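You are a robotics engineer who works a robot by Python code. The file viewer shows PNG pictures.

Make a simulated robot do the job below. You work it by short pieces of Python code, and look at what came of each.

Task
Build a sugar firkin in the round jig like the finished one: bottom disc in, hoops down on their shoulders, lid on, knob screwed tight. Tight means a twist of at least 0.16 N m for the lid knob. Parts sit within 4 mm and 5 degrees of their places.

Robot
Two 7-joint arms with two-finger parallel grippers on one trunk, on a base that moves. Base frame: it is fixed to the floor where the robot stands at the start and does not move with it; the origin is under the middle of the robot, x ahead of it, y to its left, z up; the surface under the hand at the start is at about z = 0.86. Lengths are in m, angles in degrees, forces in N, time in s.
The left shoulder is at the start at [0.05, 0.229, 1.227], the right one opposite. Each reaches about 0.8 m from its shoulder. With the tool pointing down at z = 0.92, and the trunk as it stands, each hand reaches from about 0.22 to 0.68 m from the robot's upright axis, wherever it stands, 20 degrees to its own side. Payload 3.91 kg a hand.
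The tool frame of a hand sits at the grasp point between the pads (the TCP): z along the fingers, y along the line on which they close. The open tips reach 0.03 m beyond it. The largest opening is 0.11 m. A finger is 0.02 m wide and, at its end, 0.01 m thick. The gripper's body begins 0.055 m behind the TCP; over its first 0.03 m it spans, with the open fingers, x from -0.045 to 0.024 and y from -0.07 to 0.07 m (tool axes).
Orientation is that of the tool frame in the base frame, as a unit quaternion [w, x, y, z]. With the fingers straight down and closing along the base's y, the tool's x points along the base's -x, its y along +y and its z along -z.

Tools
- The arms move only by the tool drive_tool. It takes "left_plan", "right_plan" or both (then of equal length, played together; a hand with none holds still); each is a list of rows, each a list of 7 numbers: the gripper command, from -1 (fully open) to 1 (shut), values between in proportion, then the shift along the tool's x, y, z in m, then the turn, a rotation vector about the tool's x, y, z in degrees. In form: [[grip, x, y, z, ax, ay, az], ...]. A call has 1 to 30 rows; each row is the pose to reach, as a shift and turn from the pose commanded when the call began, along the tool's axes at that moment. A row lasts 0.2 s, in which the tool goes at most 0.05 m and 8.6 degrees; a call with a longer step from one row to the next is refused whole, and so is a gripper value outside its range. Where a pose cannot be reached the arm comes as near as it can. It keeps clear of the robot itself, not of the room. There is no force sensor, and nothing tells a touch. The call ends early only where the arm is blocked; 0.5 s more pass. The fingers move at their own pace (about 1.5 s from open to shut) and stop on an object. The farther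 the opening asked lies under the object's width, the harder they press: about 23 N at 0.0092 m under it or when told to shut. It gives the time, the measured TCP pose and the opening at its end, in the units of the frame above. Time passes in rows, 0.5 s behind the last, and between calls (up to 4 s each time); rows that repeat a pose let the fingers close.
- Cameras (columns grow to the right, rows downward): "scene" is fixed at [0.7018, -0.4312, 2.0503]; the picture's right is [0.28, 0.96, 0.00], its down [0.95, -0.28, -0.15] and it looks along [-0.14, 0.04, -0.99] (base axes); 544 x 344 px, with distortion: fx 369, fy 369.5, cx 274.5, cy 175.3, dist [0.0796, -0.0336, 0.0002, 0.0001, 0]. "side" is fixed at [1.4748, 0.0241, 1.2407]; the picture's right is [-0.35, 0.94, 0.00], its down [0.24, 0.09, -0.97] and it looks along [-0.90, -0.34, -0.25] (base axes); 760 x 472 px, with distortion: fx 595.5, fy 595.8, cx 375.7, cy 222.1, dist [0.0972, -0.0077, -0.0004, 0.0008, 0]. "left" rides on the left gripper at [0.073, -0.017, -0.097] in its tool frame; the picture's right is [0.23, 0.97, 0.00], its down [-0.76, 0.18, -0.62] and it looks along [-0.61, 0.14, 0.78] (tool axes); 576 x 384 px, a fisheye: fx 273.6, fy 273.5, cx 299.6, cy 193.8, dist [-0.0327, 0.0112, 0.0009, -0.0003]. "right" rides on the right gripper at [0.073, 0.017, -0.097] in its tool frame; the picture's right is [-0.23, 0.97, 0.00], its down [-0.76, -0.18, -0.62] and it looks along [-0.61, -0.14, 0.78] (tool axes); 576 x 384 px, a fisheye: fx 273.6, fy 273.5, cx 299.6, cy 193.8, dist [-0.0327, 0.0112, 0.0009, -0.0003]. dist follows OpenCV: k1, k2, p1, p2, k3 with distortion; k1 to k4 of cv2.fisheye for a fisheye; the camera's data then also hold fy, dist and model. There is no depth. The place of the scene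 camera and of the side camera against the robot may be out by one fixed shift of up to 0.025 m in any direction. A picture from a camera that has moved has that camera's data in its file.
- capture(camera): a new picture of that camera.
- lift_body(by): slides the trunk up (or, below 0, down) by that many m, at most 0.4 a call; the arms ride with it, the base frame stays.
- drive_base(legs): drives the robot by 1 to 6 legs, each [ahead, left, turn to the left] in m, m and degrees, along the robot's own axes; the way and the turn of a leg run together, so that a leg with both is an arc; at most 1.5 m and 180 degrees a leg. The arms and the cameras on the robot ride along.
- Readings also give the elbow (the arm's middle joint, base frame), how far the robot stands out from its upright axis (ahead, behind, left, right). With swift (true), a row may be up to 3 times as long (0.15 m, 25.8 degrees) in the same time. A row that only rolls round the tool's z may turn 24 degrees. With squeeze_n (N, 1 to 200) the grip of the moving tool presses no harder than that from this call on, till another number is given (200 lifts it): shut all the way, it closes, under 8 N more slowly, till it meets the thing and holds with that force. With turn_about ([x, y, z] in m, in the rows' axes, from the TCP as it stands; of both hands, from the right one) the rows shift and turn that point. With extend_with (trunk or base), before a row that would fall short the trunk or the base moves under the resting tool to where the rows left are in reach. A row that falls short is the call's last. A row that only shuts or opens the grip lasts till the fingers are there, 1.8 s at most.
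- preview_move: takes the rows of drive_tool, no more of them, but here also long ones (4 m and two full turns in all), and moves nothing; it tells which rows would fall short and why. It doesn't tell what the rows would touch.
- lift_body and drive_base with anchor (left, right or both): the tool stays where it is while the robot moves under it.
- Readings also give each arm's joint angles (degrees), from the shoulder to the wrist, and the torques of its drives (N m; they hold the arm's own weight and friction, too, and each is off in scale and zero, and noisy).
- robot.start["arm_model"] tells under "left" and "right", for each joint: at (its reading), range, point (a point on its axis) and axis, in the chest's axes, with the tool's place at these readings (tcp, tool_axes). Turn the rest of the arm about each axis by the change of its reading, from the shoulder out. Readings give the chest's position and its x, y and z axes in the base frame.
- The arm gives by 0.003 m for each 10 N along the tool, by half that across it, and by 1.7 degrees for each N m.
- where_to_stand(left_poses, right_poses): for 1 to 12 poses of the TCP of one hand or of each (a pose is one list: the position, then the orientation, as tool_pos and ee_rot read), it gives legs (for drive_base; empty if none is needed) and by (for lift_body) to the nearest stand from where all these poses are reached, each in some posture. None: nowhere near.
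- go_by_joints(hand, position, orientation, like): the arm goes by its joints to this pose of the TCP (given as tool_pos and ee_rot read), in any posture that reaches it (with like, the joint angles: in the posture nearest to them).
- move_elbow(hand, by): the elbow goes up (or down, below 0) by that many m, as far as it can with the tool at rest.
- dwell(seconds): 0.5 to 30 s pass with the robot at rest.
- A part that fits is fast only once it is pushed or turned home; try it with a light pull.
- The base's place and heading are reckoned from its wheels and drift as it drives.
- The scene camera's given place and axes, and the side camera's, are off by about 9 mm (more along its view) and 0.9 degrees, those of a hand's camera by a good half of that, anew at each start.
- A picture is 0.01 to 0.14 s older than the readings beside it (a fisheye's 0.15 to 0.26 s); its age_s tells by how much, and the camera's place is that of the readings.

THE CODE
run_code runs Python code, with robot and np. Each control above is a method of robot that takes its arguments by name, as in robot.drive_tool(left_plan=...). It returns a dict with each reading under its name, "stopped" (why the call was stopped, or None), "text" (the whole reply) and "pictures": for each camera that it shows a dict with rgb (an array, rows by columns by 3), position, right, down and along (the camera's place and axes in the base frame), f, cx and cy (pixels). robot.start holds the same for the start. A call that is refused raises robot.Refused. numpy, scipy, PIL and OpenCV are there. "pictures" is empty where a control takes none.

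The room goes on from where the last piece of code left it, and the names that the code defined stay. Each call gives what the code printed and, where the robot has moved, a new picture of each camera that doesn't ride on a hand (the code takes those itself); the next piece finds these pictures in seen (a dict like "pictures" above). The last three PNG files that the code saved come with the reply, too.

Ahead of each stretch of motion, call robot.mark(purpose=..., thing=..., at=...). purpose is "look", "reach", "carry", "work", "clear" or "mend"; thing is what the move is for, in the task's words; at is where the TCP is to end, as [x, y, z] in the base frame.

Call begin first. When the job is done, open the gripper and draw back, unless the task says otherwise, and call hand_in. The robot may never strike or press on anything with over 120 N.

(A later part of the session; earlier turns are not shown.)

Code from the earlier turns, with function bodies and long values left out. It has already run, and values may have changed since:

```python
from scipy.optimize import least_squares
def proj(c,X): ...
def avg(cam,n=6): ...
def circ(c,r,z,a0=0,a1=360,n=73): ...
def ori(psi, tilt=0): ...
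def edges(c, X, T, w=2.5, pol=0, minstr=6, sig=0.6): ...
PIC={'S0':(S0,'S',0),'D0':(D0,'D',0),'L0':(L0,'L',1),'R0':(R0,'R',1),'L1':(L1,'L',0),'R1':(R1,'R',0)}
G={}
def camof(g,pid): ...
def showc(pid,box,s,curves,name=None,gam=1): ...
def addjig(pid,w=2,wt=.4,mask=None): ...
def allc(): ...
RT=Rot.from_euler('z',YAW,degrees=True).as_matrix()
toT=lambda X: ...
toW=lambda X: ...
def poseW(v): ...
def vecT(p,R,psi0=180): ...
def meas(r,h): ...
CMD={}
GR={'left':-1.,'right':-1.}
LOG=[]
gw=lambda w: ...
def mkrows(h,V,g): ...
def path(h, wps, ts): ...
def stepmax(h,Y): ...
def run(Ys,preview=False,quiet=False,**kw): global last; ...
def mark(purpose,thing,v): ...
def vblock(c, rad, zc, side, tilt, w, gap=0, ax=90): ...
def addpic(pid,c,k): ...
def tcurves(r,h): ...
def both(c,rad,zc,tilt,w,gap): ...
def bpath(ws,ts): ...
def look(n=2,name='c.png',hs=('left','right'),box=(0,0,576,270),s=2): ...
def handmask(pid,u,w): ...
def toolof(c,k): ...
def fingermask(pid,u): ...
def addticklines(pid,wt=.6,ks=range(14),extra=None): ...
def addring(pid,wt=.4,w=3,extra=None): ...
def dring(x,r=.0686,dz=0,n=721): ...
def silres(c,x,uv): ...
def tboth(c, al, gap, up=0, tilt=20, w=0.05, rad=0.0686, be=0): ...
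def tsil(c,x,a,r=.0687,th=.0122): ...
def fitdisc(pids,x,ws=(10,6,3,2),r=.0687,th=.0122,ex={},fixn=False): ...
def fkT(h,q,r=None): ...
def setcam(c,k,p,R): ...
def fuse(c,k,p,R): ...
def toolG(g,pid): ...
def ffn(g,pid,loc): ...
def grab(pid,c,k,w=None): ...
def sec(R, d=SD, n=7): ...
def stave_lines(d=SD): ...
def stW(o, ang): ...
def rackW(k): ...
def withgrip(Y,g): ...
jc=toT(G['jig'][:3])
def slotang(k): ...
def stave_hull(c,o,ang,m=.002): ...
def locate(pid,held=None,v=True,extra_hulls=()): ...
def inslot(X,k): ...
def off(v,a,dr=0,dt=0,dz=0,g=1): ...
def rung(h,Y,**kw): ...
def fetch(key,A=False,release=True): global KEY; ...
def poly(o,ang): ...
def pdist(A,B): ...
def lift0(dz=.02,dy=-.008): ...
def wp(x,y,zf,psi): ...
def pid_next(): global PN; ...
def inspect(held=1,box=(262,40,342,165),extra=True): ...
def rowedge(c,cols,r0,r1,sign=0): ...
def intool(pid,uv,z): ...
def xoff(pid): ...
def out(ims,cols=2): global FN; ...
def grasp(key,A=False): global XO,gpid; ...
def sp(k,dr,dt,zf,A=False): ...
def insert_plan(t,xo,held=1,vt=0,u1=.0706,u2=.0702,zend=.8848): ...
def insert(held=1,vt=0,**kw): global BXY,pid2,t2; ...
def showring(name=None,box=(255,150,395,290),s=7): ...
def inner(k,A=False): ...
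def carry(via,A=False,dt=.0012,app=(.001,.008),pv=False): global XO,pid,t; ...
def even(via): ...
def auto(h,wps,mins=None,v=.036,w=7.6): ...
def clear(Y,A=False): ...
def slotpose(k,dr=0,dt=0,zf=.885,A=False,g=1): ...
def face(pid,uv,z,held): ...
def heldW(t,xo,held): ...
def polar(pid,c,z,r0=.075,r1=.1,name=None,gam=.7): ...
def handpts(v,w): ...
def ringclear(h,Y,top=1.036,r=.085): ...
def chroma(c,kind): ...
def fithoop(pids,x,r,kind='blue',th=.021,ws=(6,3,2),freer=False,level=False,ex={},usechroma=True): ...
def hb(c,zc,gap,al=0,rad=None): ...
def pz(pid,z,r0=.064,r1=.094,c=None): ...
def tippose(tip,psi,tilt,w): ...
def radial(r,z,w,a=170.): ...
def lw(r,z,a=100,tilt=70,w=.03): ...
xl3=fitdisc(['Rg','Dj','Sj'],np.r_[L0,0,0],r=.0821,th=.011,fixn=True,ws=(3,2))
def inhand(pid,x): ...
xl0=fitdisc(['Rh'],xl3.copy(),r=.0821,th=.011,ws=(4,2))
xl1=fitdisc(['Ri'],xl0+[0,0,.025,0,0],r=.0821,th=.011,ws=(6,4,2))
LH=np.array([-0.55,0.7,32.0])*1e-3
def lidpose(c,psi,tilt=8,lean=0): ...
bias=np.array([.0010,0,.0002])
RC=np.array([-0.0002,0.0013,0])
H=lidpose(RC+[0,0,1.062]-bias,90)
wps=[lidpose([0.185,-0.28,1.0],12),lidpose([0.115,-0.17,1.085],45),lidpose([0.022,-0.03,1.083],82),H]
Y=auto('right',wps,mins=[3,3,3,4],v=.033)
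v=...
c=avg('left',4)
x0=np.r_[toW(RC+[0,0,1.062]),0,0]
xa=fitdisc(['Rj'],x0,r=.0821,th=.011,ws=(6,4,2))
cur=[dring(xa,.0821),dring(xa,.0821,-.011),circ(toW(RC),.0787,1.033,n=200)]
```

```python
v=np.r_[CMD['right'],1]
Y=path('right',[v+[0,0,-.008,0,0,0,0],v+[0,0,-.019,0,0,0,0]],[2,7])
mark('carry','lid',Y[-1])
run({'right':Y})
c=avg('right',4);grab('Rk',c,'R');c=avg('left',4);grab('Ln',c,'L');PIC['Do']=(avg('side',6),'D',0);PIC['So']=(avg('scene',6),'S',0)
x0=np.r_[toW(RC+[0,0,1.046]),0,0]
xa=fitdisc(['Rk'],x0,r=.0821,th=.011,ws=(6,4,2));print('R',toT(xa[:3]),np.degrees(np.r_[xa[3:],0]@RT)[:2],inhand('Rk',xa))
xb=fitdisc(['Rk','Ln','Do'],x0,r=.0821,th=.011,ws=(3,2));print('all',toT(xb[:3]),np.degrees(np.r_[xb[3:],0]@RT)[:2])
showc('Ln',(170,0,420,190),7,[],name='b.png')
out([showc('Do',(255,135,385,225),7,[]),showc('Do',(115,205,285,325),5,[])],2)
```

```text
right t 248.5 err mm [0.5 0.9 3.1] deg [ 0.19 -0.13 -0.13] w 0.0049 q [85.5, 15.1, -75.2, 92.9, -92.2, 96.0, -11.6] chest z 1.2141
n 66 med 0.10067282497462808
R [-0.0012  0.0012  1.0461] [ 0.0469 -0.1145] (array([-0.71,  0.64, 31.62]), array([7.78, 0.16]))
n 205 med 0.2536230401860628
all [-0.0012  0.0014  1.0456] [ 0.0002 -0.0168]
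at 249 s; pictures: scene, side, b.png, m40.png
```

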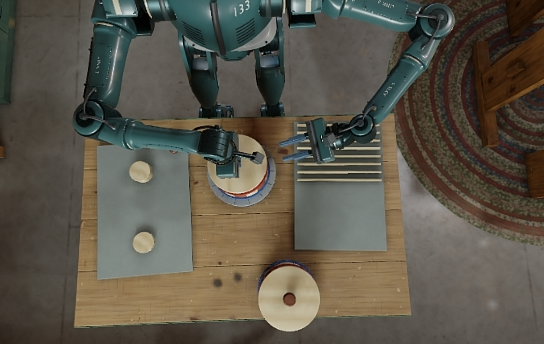

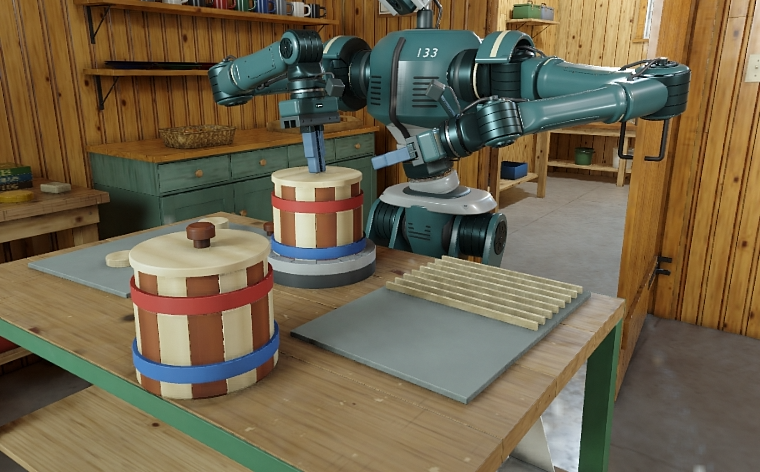

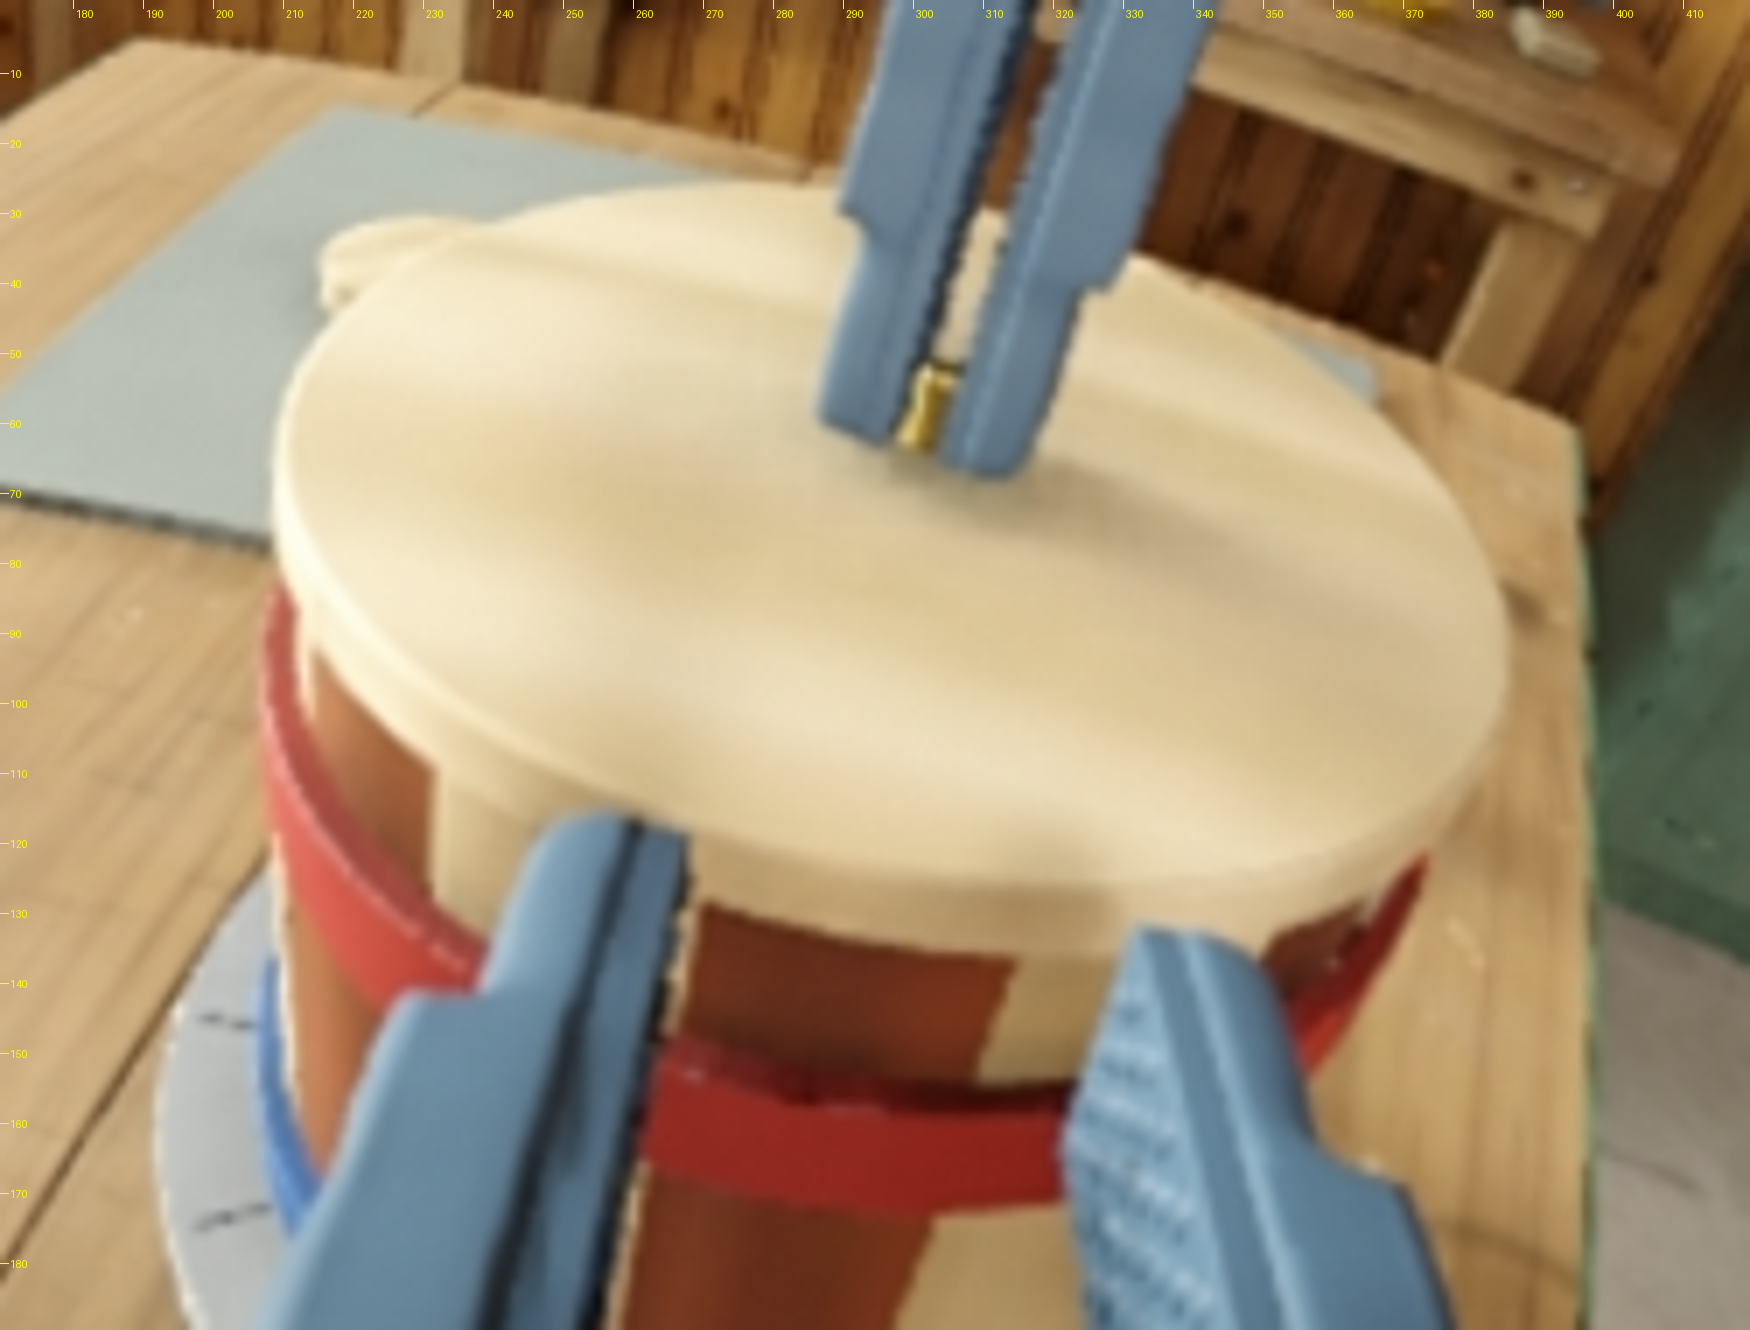

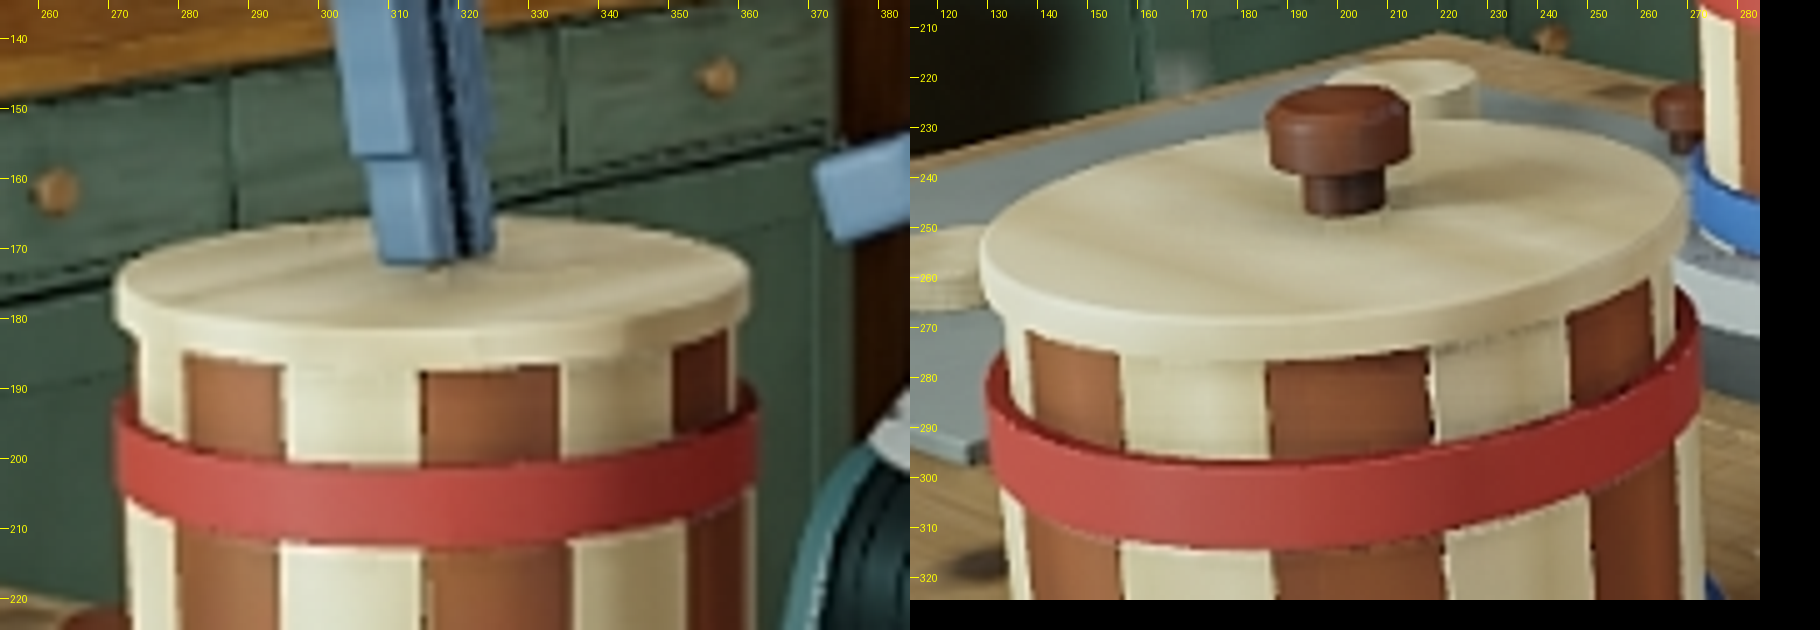

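```python
K0=toW([-0.080,-0.217,0.8965])
def kcur(K): return [circ(K,.017,K[2]-.002),circ(K,.017,K[2]-.014),circ(K,.010,K[2]-.028)]
u=proj(camof(G,'Sl'),K0[None])[0];b1=(int(u[0])-15,int(u[1])-15,int(u[0])+15,int(u[1])+15)
u=proj(camof(G,'Dl'),K0[None])[0];b2=(int(u[0])-15,int(u[1])-10,int(u[0])+15,int(u[1])+20)
out([showc('Sl',b1,16,[]),showc('Sl',b1,16,kcur(K0)),showc('Dl',b2,16,[]),showc('Dl',b2,16,kcur(K0))],4)
for l in LOG:
    if l[0]=='right' and l[1][1]<-.15: print(np.round(l[1],3),l[3])
```

```text
[-0.01  -0.416  0.965 90.    20.     0.   ] [41.0, 73.8, -45.5, 93.6, -82.9, 82.2, -75.1]
[-0.011 -0.398  0.935 90.    20.     0.   ] [38.8, 71.7, -47.0, 94.4, -86.0, 78.6, -73.3]
[-0.001 -0.332  0.967 90.    20.     0.   ] [44.8, 65.4, -47.5, 100.8, -89.4, 83.4, -60.9]
[-0.005 -0.317  0.938 90.    20.     0.   ] [42.2, 64.2, -49.0, 101.4, -92.5, 80.1, -59.6]
[ 0.002 -0.303  0.951 90.    20.     0.   ] [44.7, 61.9, -49.2, 101.8, -93.4, 82.5, -56.8]
[ 0.   -0.43  1.   90.   30.    0.  ] [40.8, 72.7, -39.1, 85.4, -73.4, 87.8, -82.1]
[-0.002 -0.468  0.921 90.    25.     0.   ] [36.0, 71.2, -41.7, 78.8, -79.1, 82.4, -90.2]
[-0.002 -0.45   0.903 90.    25.     0.   ] [34.7, 69.8, -42.7, 79.9, -81.0, 79.7, -88.4]
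[-0.002 -0.288  1.087 90.    25.     0.   ] [57.0, 61.1, -39.3, 105.0, -81.1, 98.4, -47.9]
[ 0.204 -0.305  0.97  -0.     8.     0.   ] [70.7, 27.3, -55.9, 49.6, -121.4, 89.1, 16.9]
[ 0.204 -0.306  0.933  0.     8.     0.   ] [68.3, 26.5, -56.6, 47.4, -121.7, 85.4, 16.0]
[ 0.202 -0.306  0.958  0.     8.     0.   ] [70.0, 27.8, -56.3, 50.3, -121.0, 88.5, 17.2]
at 249 s; pictures: m41.png
```

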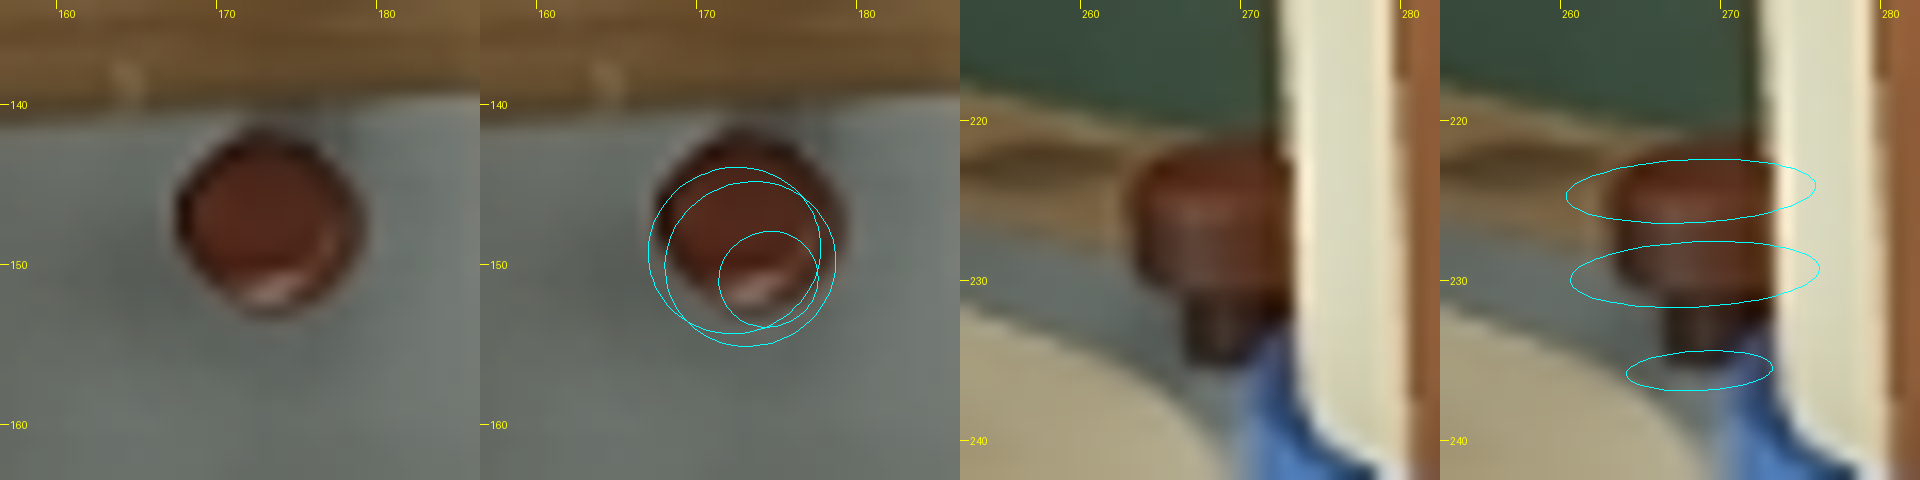

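```python
K0=toW([-0.0865,-0.2155,0.8965])
xk=fitdisc(['Sl'],np.r_[K0,0,0],r=.017,th=.014,ws=(2,2),fixn=True);print(toT(xk[:3]))
p,R=toolG(G,'Ln');print('left true-cmd',np.round((vecT(p,R,280)-CMD['left'])*[1e3,1e3,1e3,1,1,1],2))
xc=fitdisc(['Ln'],xb.copy(),r=.0821,th=.011,ws=(3,2),fixn=True);print('lid in Ln',toT(xc[:3]))
KT=np.array([-0.0865,-0.2155,0.8965])
v=CMD['right']
wps=[np.r_[v+[0,0,.003,0,0,0],gw(.02)],np.r_[v+[0,-.004,.03,4,-1,0],gw(.03)],tippose([-0.05,-0.135,1.075],128,2,.055),tippose([KT[0],KT[1],0.97],158,0,.06),tippose([KT[0],KT[1],0.918],165,0,.06)]
YR=auto('right',wps,mins=[1.5,1.5,1,1,2.5])
print(np.round(YR,3),ringclear('right',YR,top=1.047))
LID=np.array([-0.0012,0.0014,1.0456])
def lhold(dz,r=.065,tilt=72): return lw(r,LID[2]+.01*np.sin(np.radians(tilt))+dz,100,tilt)
n=len(YR)
YL=path('left',[np.r_[CMD['left'],GR['left']],lhold(.010,.072),lhold(.003)],[n-9,n-3,n])
r=run({'left':YL,'right':YR},preview=True)
```

```text
n 78 med 0.10845589310563411
[-0.0863 -0.2149  0.8968]
left true-cmd [-1.5   0.83 -0.05  0.47 -0.07 -0.19]
n 66 med 0.2444222383984856
lid in Ln [-0.001   0.002   1.0456]
[[ -0.002  -0.003   1.076  90.      8.      0.      0.772]
 [ -0.002  -0.003   1.083  90.384   7.896   0.      0.581]
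 [ -0.002  -0.006   1.104  93.35    7.147   0.      0.474]
 [ -0.004  -0.016   1.105  97.711   6.27    0.      0.365]
 [ -0.013  -0.041   1.105 104.267   5.147   0.      0.25 ]
 [ -0.025  -0.074   1.105 111.975   3.966   0.      0.144]
 [ -0.037  -0.106   1.105 119.765   2.909   0.      0.06 ]
 [ -0.049  -0.134   1.105 127.439   2.052   0.      0.003]
 [ -0.059  -0.158   1.096 135.041   1.395   0.     -0.03 ]
 [ -0.07   -0.182   1.071 142.88    0.793   0.     -0.058]
 [ -0.08   -0.203   1.039 150.514   0.294   0.     -0.079]
 [ -0.086  -0.215   1.008 156.53    0.021   0.     -0.09 ]
 [ -0.086  -0.216   0.984 160.441   0.      0.     -0.091]
 [ -0.086  -0.216   0.96  163.608   0.      0.     -0.091]
 [ -0.086  -0.216   0.948 165.      0.      0.     -0.091]] [ 0  5 26 27 27 27 29 36 49 69 78 80 79 77 77]
left 15 steps 0.012 0.5
right 15 steps 0.040 7.9
every row is in reach
at 249 s; pictures: scene, side
```

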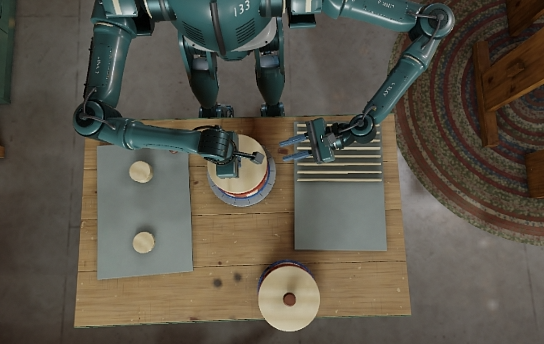

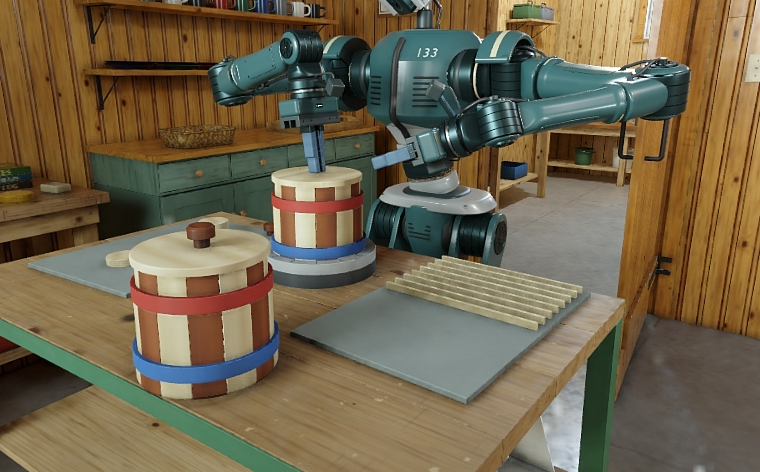

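```python
SZ=1.0456+.008+.03
R_=[YR[4],YR[8],YR[-1],np.r_[KT[0],KT[1],1.10,200,0,0,1],np.r_[LID[0],LID[1],1.11,240,0,0,1]]+[np.r_[LID[0],LID[1],SZ,p,0,0,1] for p in np.arange(240,-100,-22.)]
R_=np.array(R_);L_=np.array([YL[4],YL[8],YL[-1]]+[lhold(-.002)]*(len(R_)-3))
print(R_[:,3])
r=run({'left':L_,'right':R_},preview=True)
am=robot.start['arm_model']['right'];print(am if not isinstance(am,dict) else {k:v for k,v in am.items()})
```

```text
[104.2671 135.0409 165.     200.     240.     240.     218.     196.     174.     152.     130.     108.      86.      64.      42.      20.
  -2.     -24.     -46.     -68.     -90.    ]
left 21 steps 0.039 1.0
right 21 steps 0.233 40.0
every row is in reach
{'at': [53.02, 86.06, -22.44, 128.31, -71.76, 115.16, -135.08], 'range': [[-66.0, 170.0], [-23.0, 147.0], [-147.0, 147.0], [2.0, 144.0], [-164.0, 164.0], [-115.0, 115.0], [-172.0, 172.0]], 'point': [[0.05, -0.1646, 0.0], [0.05, -0.229, 0.0], [0.0551, -0.3218, -0.0038], [0.0842, -0.5377, -0.0026], [0.1573, -0.4917, 0.0439], [0.2881, -0.3614, 0.1306], [0.2881, -0.3614, 0.0756]], 'axis': [[0.0, -1.0, 0.0], [-0.6016, 0.0, -0.7988], [0.0549, -0.9976, -0.0414], [-0.507, -0.0635, 0.8596], [0.641, 0.639, 0.4253], [-0.706, 0.7082, 0.0], [0.0, 0.0001, -1.0]], 'slides': [False, False, False, False, False, False, False], 'tcp': [0.2881, -0.3614, -0.0594], 'tool_axes': [[-1.0, 0.0001, 0.0], [0.0001, 1.0, 0.0001], [0.0, 0.0001, -1.0]]}
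at 249 s; pictures: scene, side
```

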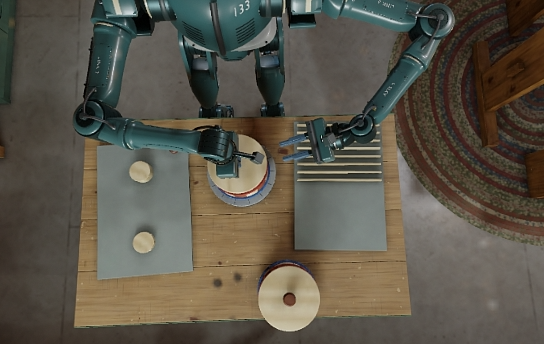

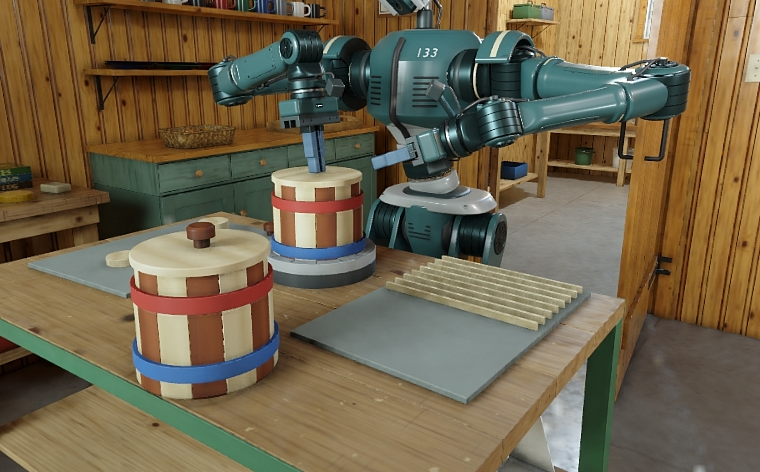

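```python
YR2=np.vstack([np.r_[YR[0,:6],1],np.r_[YR[0,:6],gw(.016)],YR[1:]]);YR2[2,6]=gw(.023)
YL2=np.vstack([YL[0],YL])
mark('reach','knob',YR2[-1])
run({'left':YL2,'right':YR2})
c=avg('right',4);grab('Rl',c,'R');c=avg('left',4);grab('Lo',c,'L');PIC['Dp']=(avg('side',6),'D',0);PIC['Sp']=(avg('scene',6),'S',0)
xk=fitdisc(['Rl'],np.r_[toW([-0.0863,-0.2149,0.8965]),0,0],r=.017,th=.014,ws=(5,3,2),fixn=True);print('knob',toT(xk[:3]))
p,R=toolG(G,'Rl');print('right true-cmd',np.round((vecT(p,R,165)-CMD['right'])*[1e3,1e3,1e3,1,1,1],2))
p,R=toolG(G,'Lo');print('left true-cmd',np.round((vecT(p,R,280)-CMD['left'])*[1e3,1e3,1e3,1,1,1],2))
xd=fitdisc(['Lo','Dp','Sp'],xb.copy(),r=.0821,th=.011,ws=(3,2));print('lid',toT(xd[:3]),np.degrees(xd[3:]))
out([showc('Rl',(200,70,400,220),4,[]),showc('Rl',(200,70,400,220),4,kcur(xk[:3]))],2)
showc('Lo',(150,0,450,220),6,[],name='b.png')
out([showc('Dp',(255,135,405,225),7,[]),showc('Sp',(195,120,305,210),7,[])],2)
```

```text
left t 252.4 err mm [-0.4  0.6 -0.3] deg [ 0.62  0.27 -0.58] w 0.0303 q [75.3, 65.1, -88.9, 113.9, -30.6, 32.3, -77.4] chest z 1.2107
right t 252.4 err mm [0.4 1.1 1.3] deg [ 0.01 -0.14  0.08] w 0.0602 q [74.7, 55.4, -87.9, 126.5, -103.4, 86.7, -92.1] chest z 1.2107
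n 64 med 0.14992687066366667
knob [-0.0847 -0.216   0.8907]
right true-cmd [ 0.63  0.8   0.9   0.04 -0.14  0.08]
left true-cmd [-0.39  0.52 -0.35  0.7   0.22 -0.54]
n 217 med 0.23634278901197464
lid [-0.0005  0.0019  1.0459] [ 0.3283 -0.0695]
at 252 s; pictures: scene, side, m42.png, b.png
```

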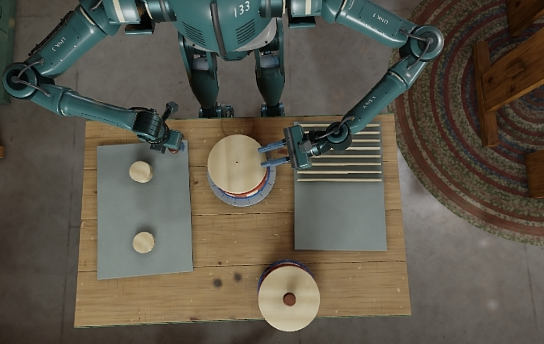

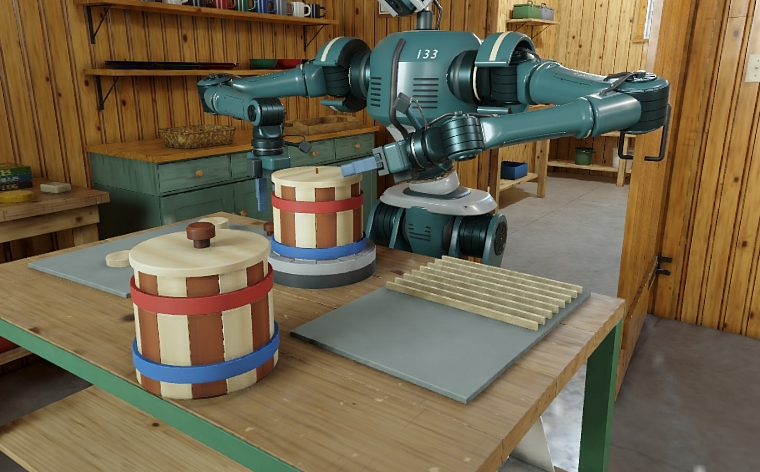

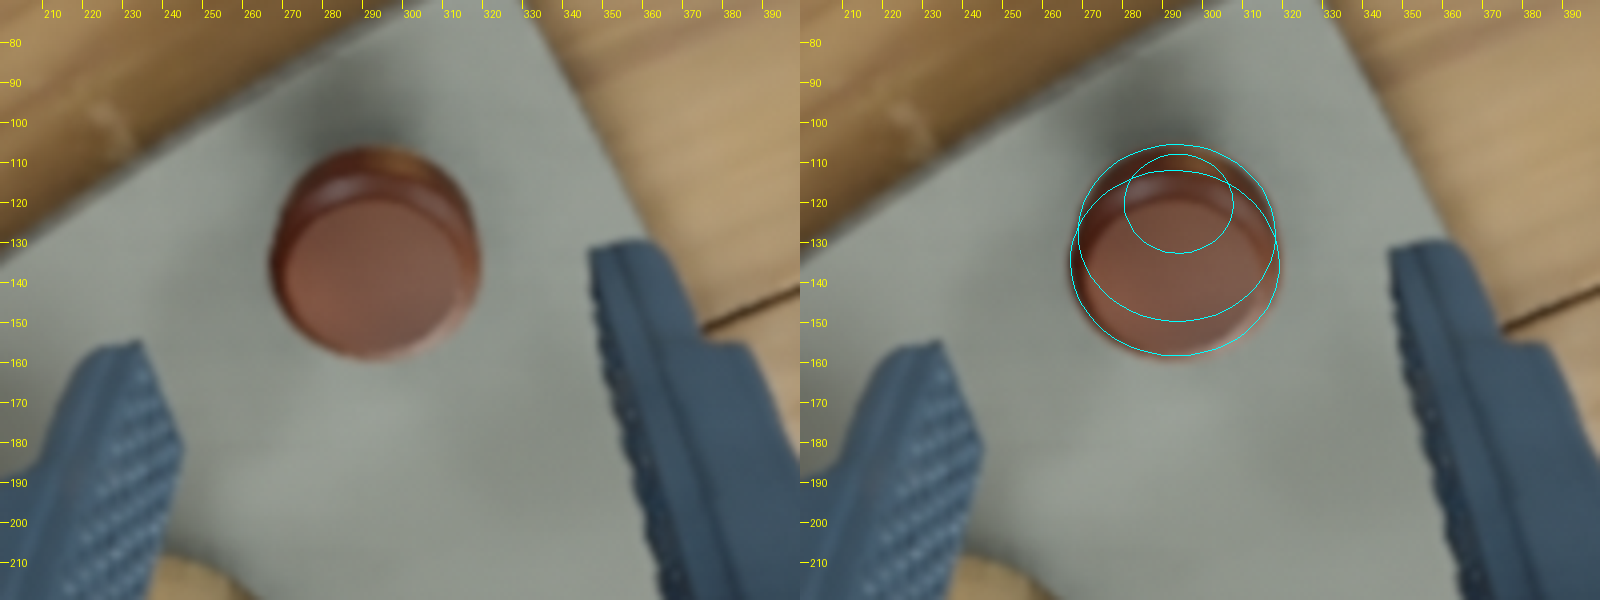

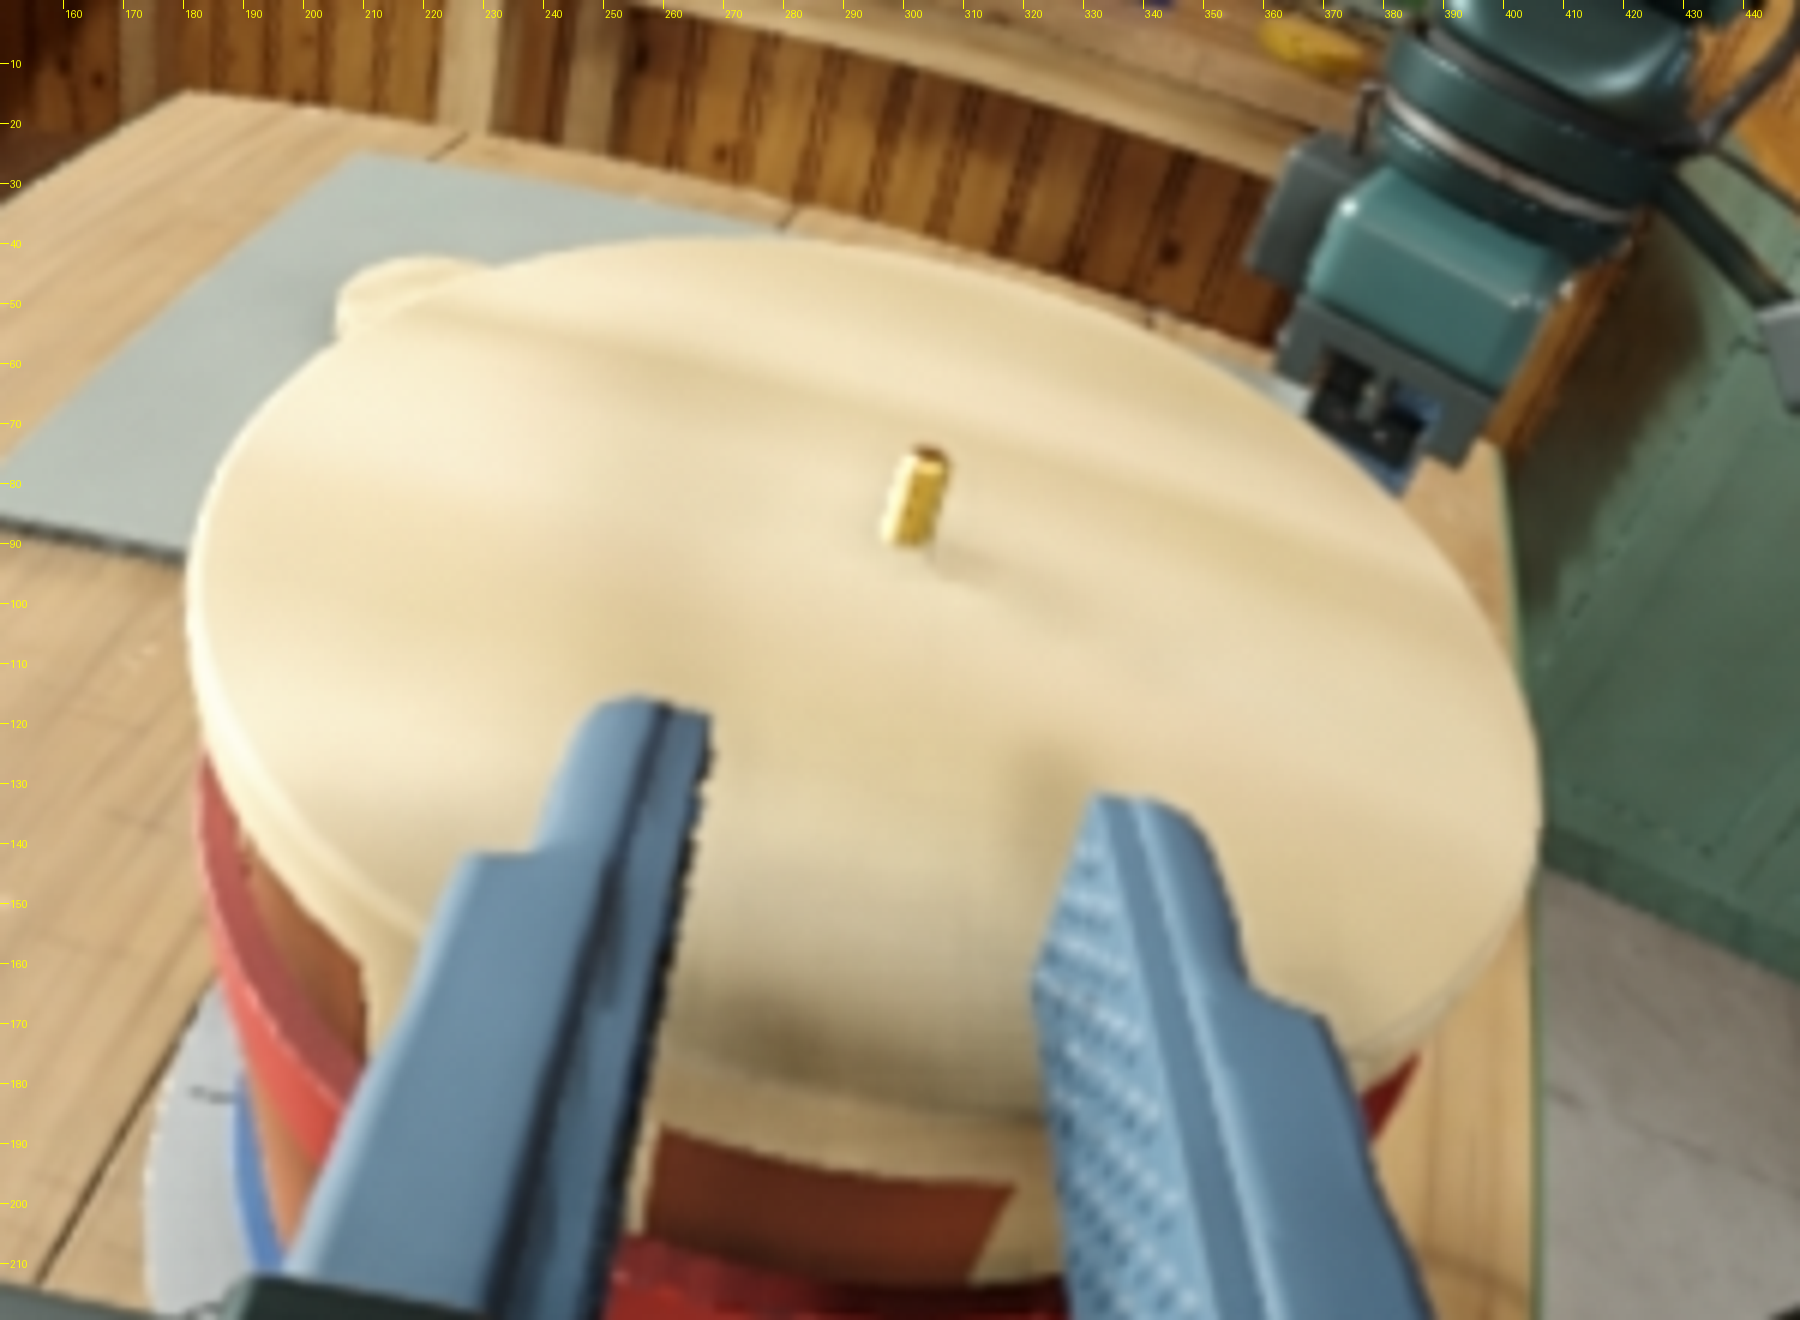

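```python
def kfit(pid,K,ztop,ws=(4,3,2),r=.0165,free=True,c1=.0025,hh=.014,mask=None):
    c=camof(G,pid);x=np.r_[K[:2],r];a=np.radians(np.arange(0,360,4.))
    mod=lambda x,a:tsil(c,np.r_[x[:2],ztop-c1,0,0],a,x[2],hh-c1)
    for w in ws:
        X,T=mod(x,a);ok,uv,n=edges(c,X,T,w,minstr=10);ok&=fingermask(pid,uv)
        if mask is not None: ok&=mask(uv)
        s=least_squares(lambda y:np.r_[((proj(c,mod(y,a[ok])[0])-uv[ok])*n[ok]).sum(1),(y[2]-r)*(1 if free else 1e5)],x,loss='soft_l1',f_scale=.4,x_scale=.01);x=s.x
    print(pid,'n',ok.sum(),'med %.2f'%np.median(abs(s.fun)),toT(np.r_[x[:2],ztop]),'r %.4f'%x[2]);return np.r_[x[:2],ztop],x[2]
K1,kr=kfit('Rl',toW([-0.0863,-0.2149,0.8965]),.8965)
def kcur(K,r=.0165): return [circ(K,r-.0025,K[2]),circ(K,r,K[2]-.0025),circ(K,r,K[2]-.014),circ(K,.010,K[2]-.028)]
out([showc('Rl',(255,95,335,170),11,[]),showc('Rl',(255,95,335,170),11,kcur(K1,kr))],2)
# stud
S0=toW([-0.0008,0.0017,1.0457]);cur=[circ(S0,.003,1.0457),circ(S0,.003,1.0572)]
out([showc('Lo',(280,62,320,102),16,cur),showc('Dp',(300,155,330,185),21,cur),showc('Sp',(225,150,250,175),25,cur)],3)
```

```text
Rl n 62 med 0.06 [-0.0864 -0.215   0.8965] r 0.0168
at 252 s; pictures: m44.png, m45.png
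```

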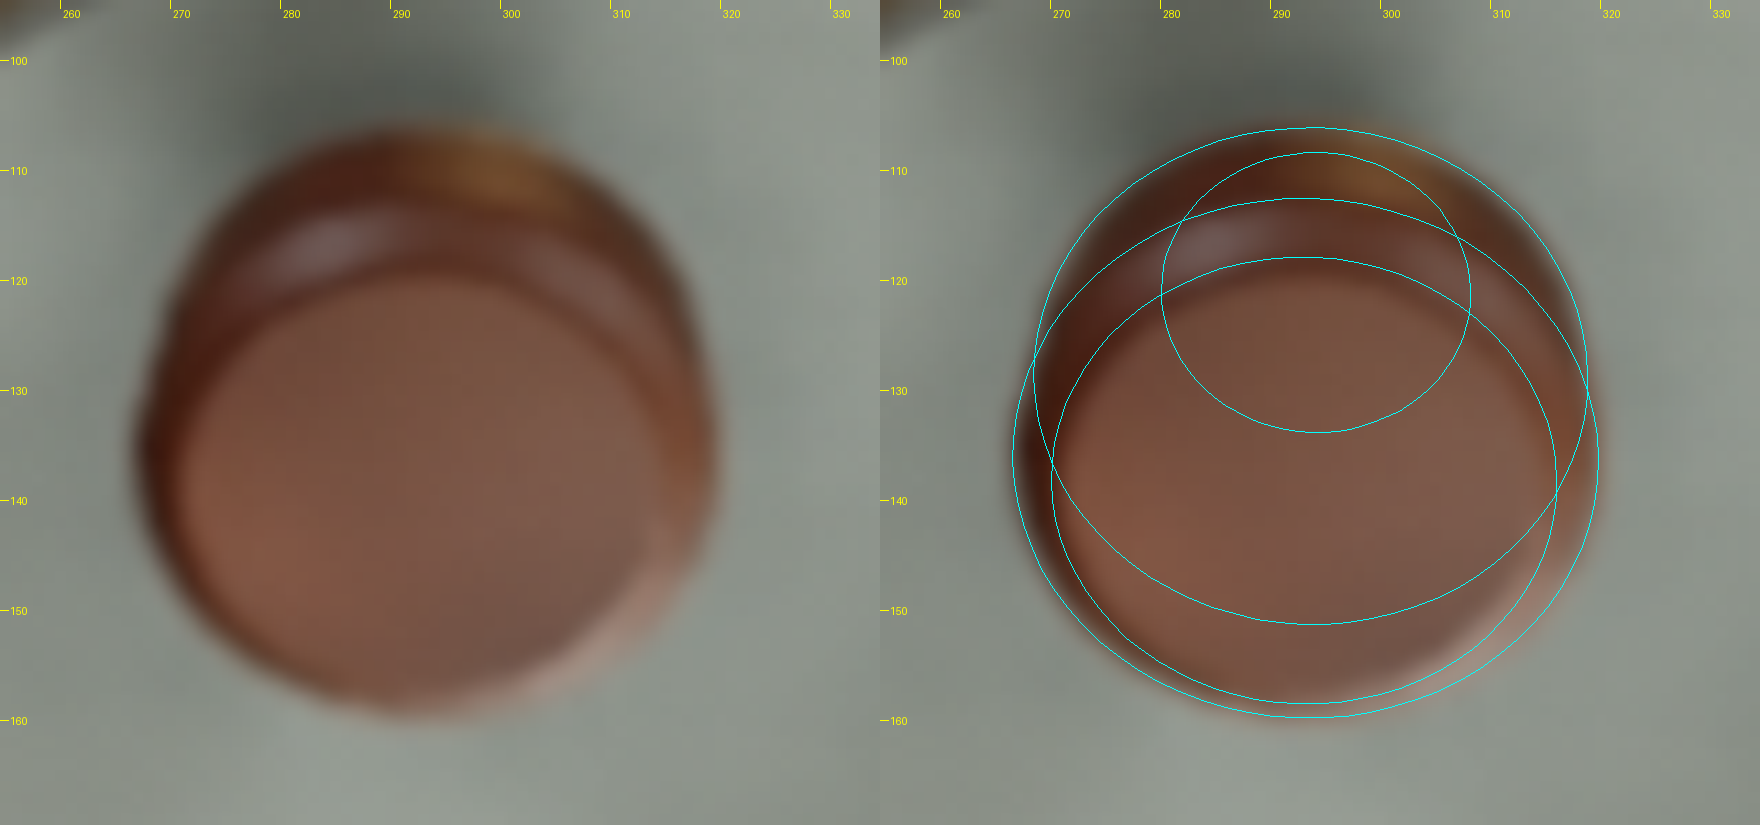

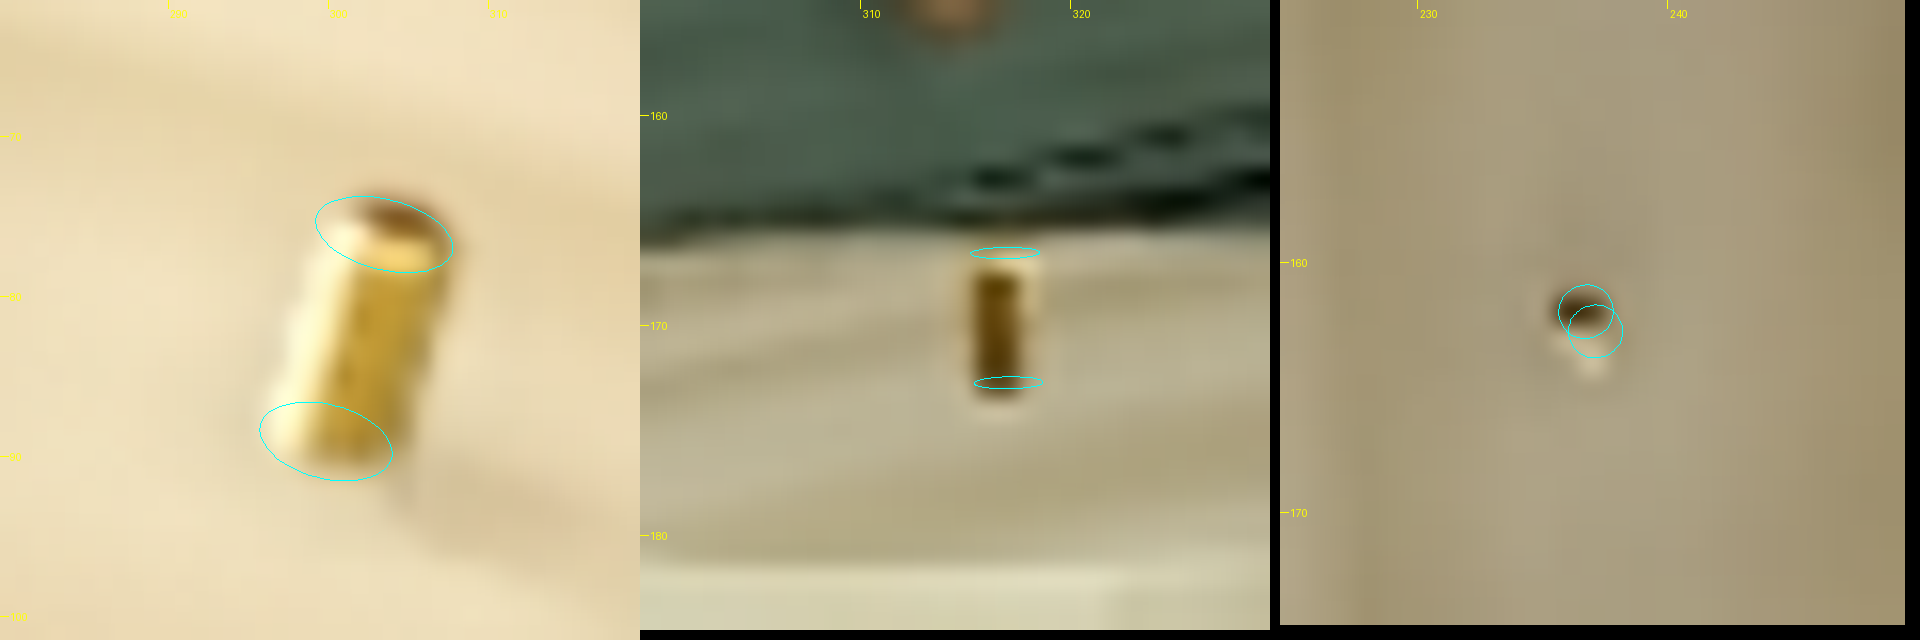

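```python
GK=tippose([-0.0872,-0.2163,0.8764],165,0,.046)
Y=withgrip(path('right',[GK+[0,0,.012,0,0,0,0],GK],[3,5]),1)
mark('reach','knob',GK)
run({'right':Y})
c=avg('right',6);grab('Rm',c,'R')
K2,kr2=kfit('Rm',K1,.8965,ws=(3,2),r=.0168,free=False)
p,R=toolG(G,'Rm');KH=(K2-p)@R;print('knob top in hand',KH*1e3)
out([showc('Rm',(225,105,355,215),7,[]),showc('Rm',(225,105,355,215),7,kcur(K2,kr))],2)
```

```text
right t 254.4 err mm [-0.3  1.3  1.3] deg [ 0.01 -0.14  0.08] w 0.0323 q [69.8, 54.6, -90.9, 124.1, -109.7, 82.3, -92.5] chest z 1.2107
Rm n 31 med 0.51 [-0.0862 -0.2159  0.8965] r 0.0168
knob top in hand [-1.0974 -0.161  10.7932]
at 254 s; pictures: scene, side, m46.png
```

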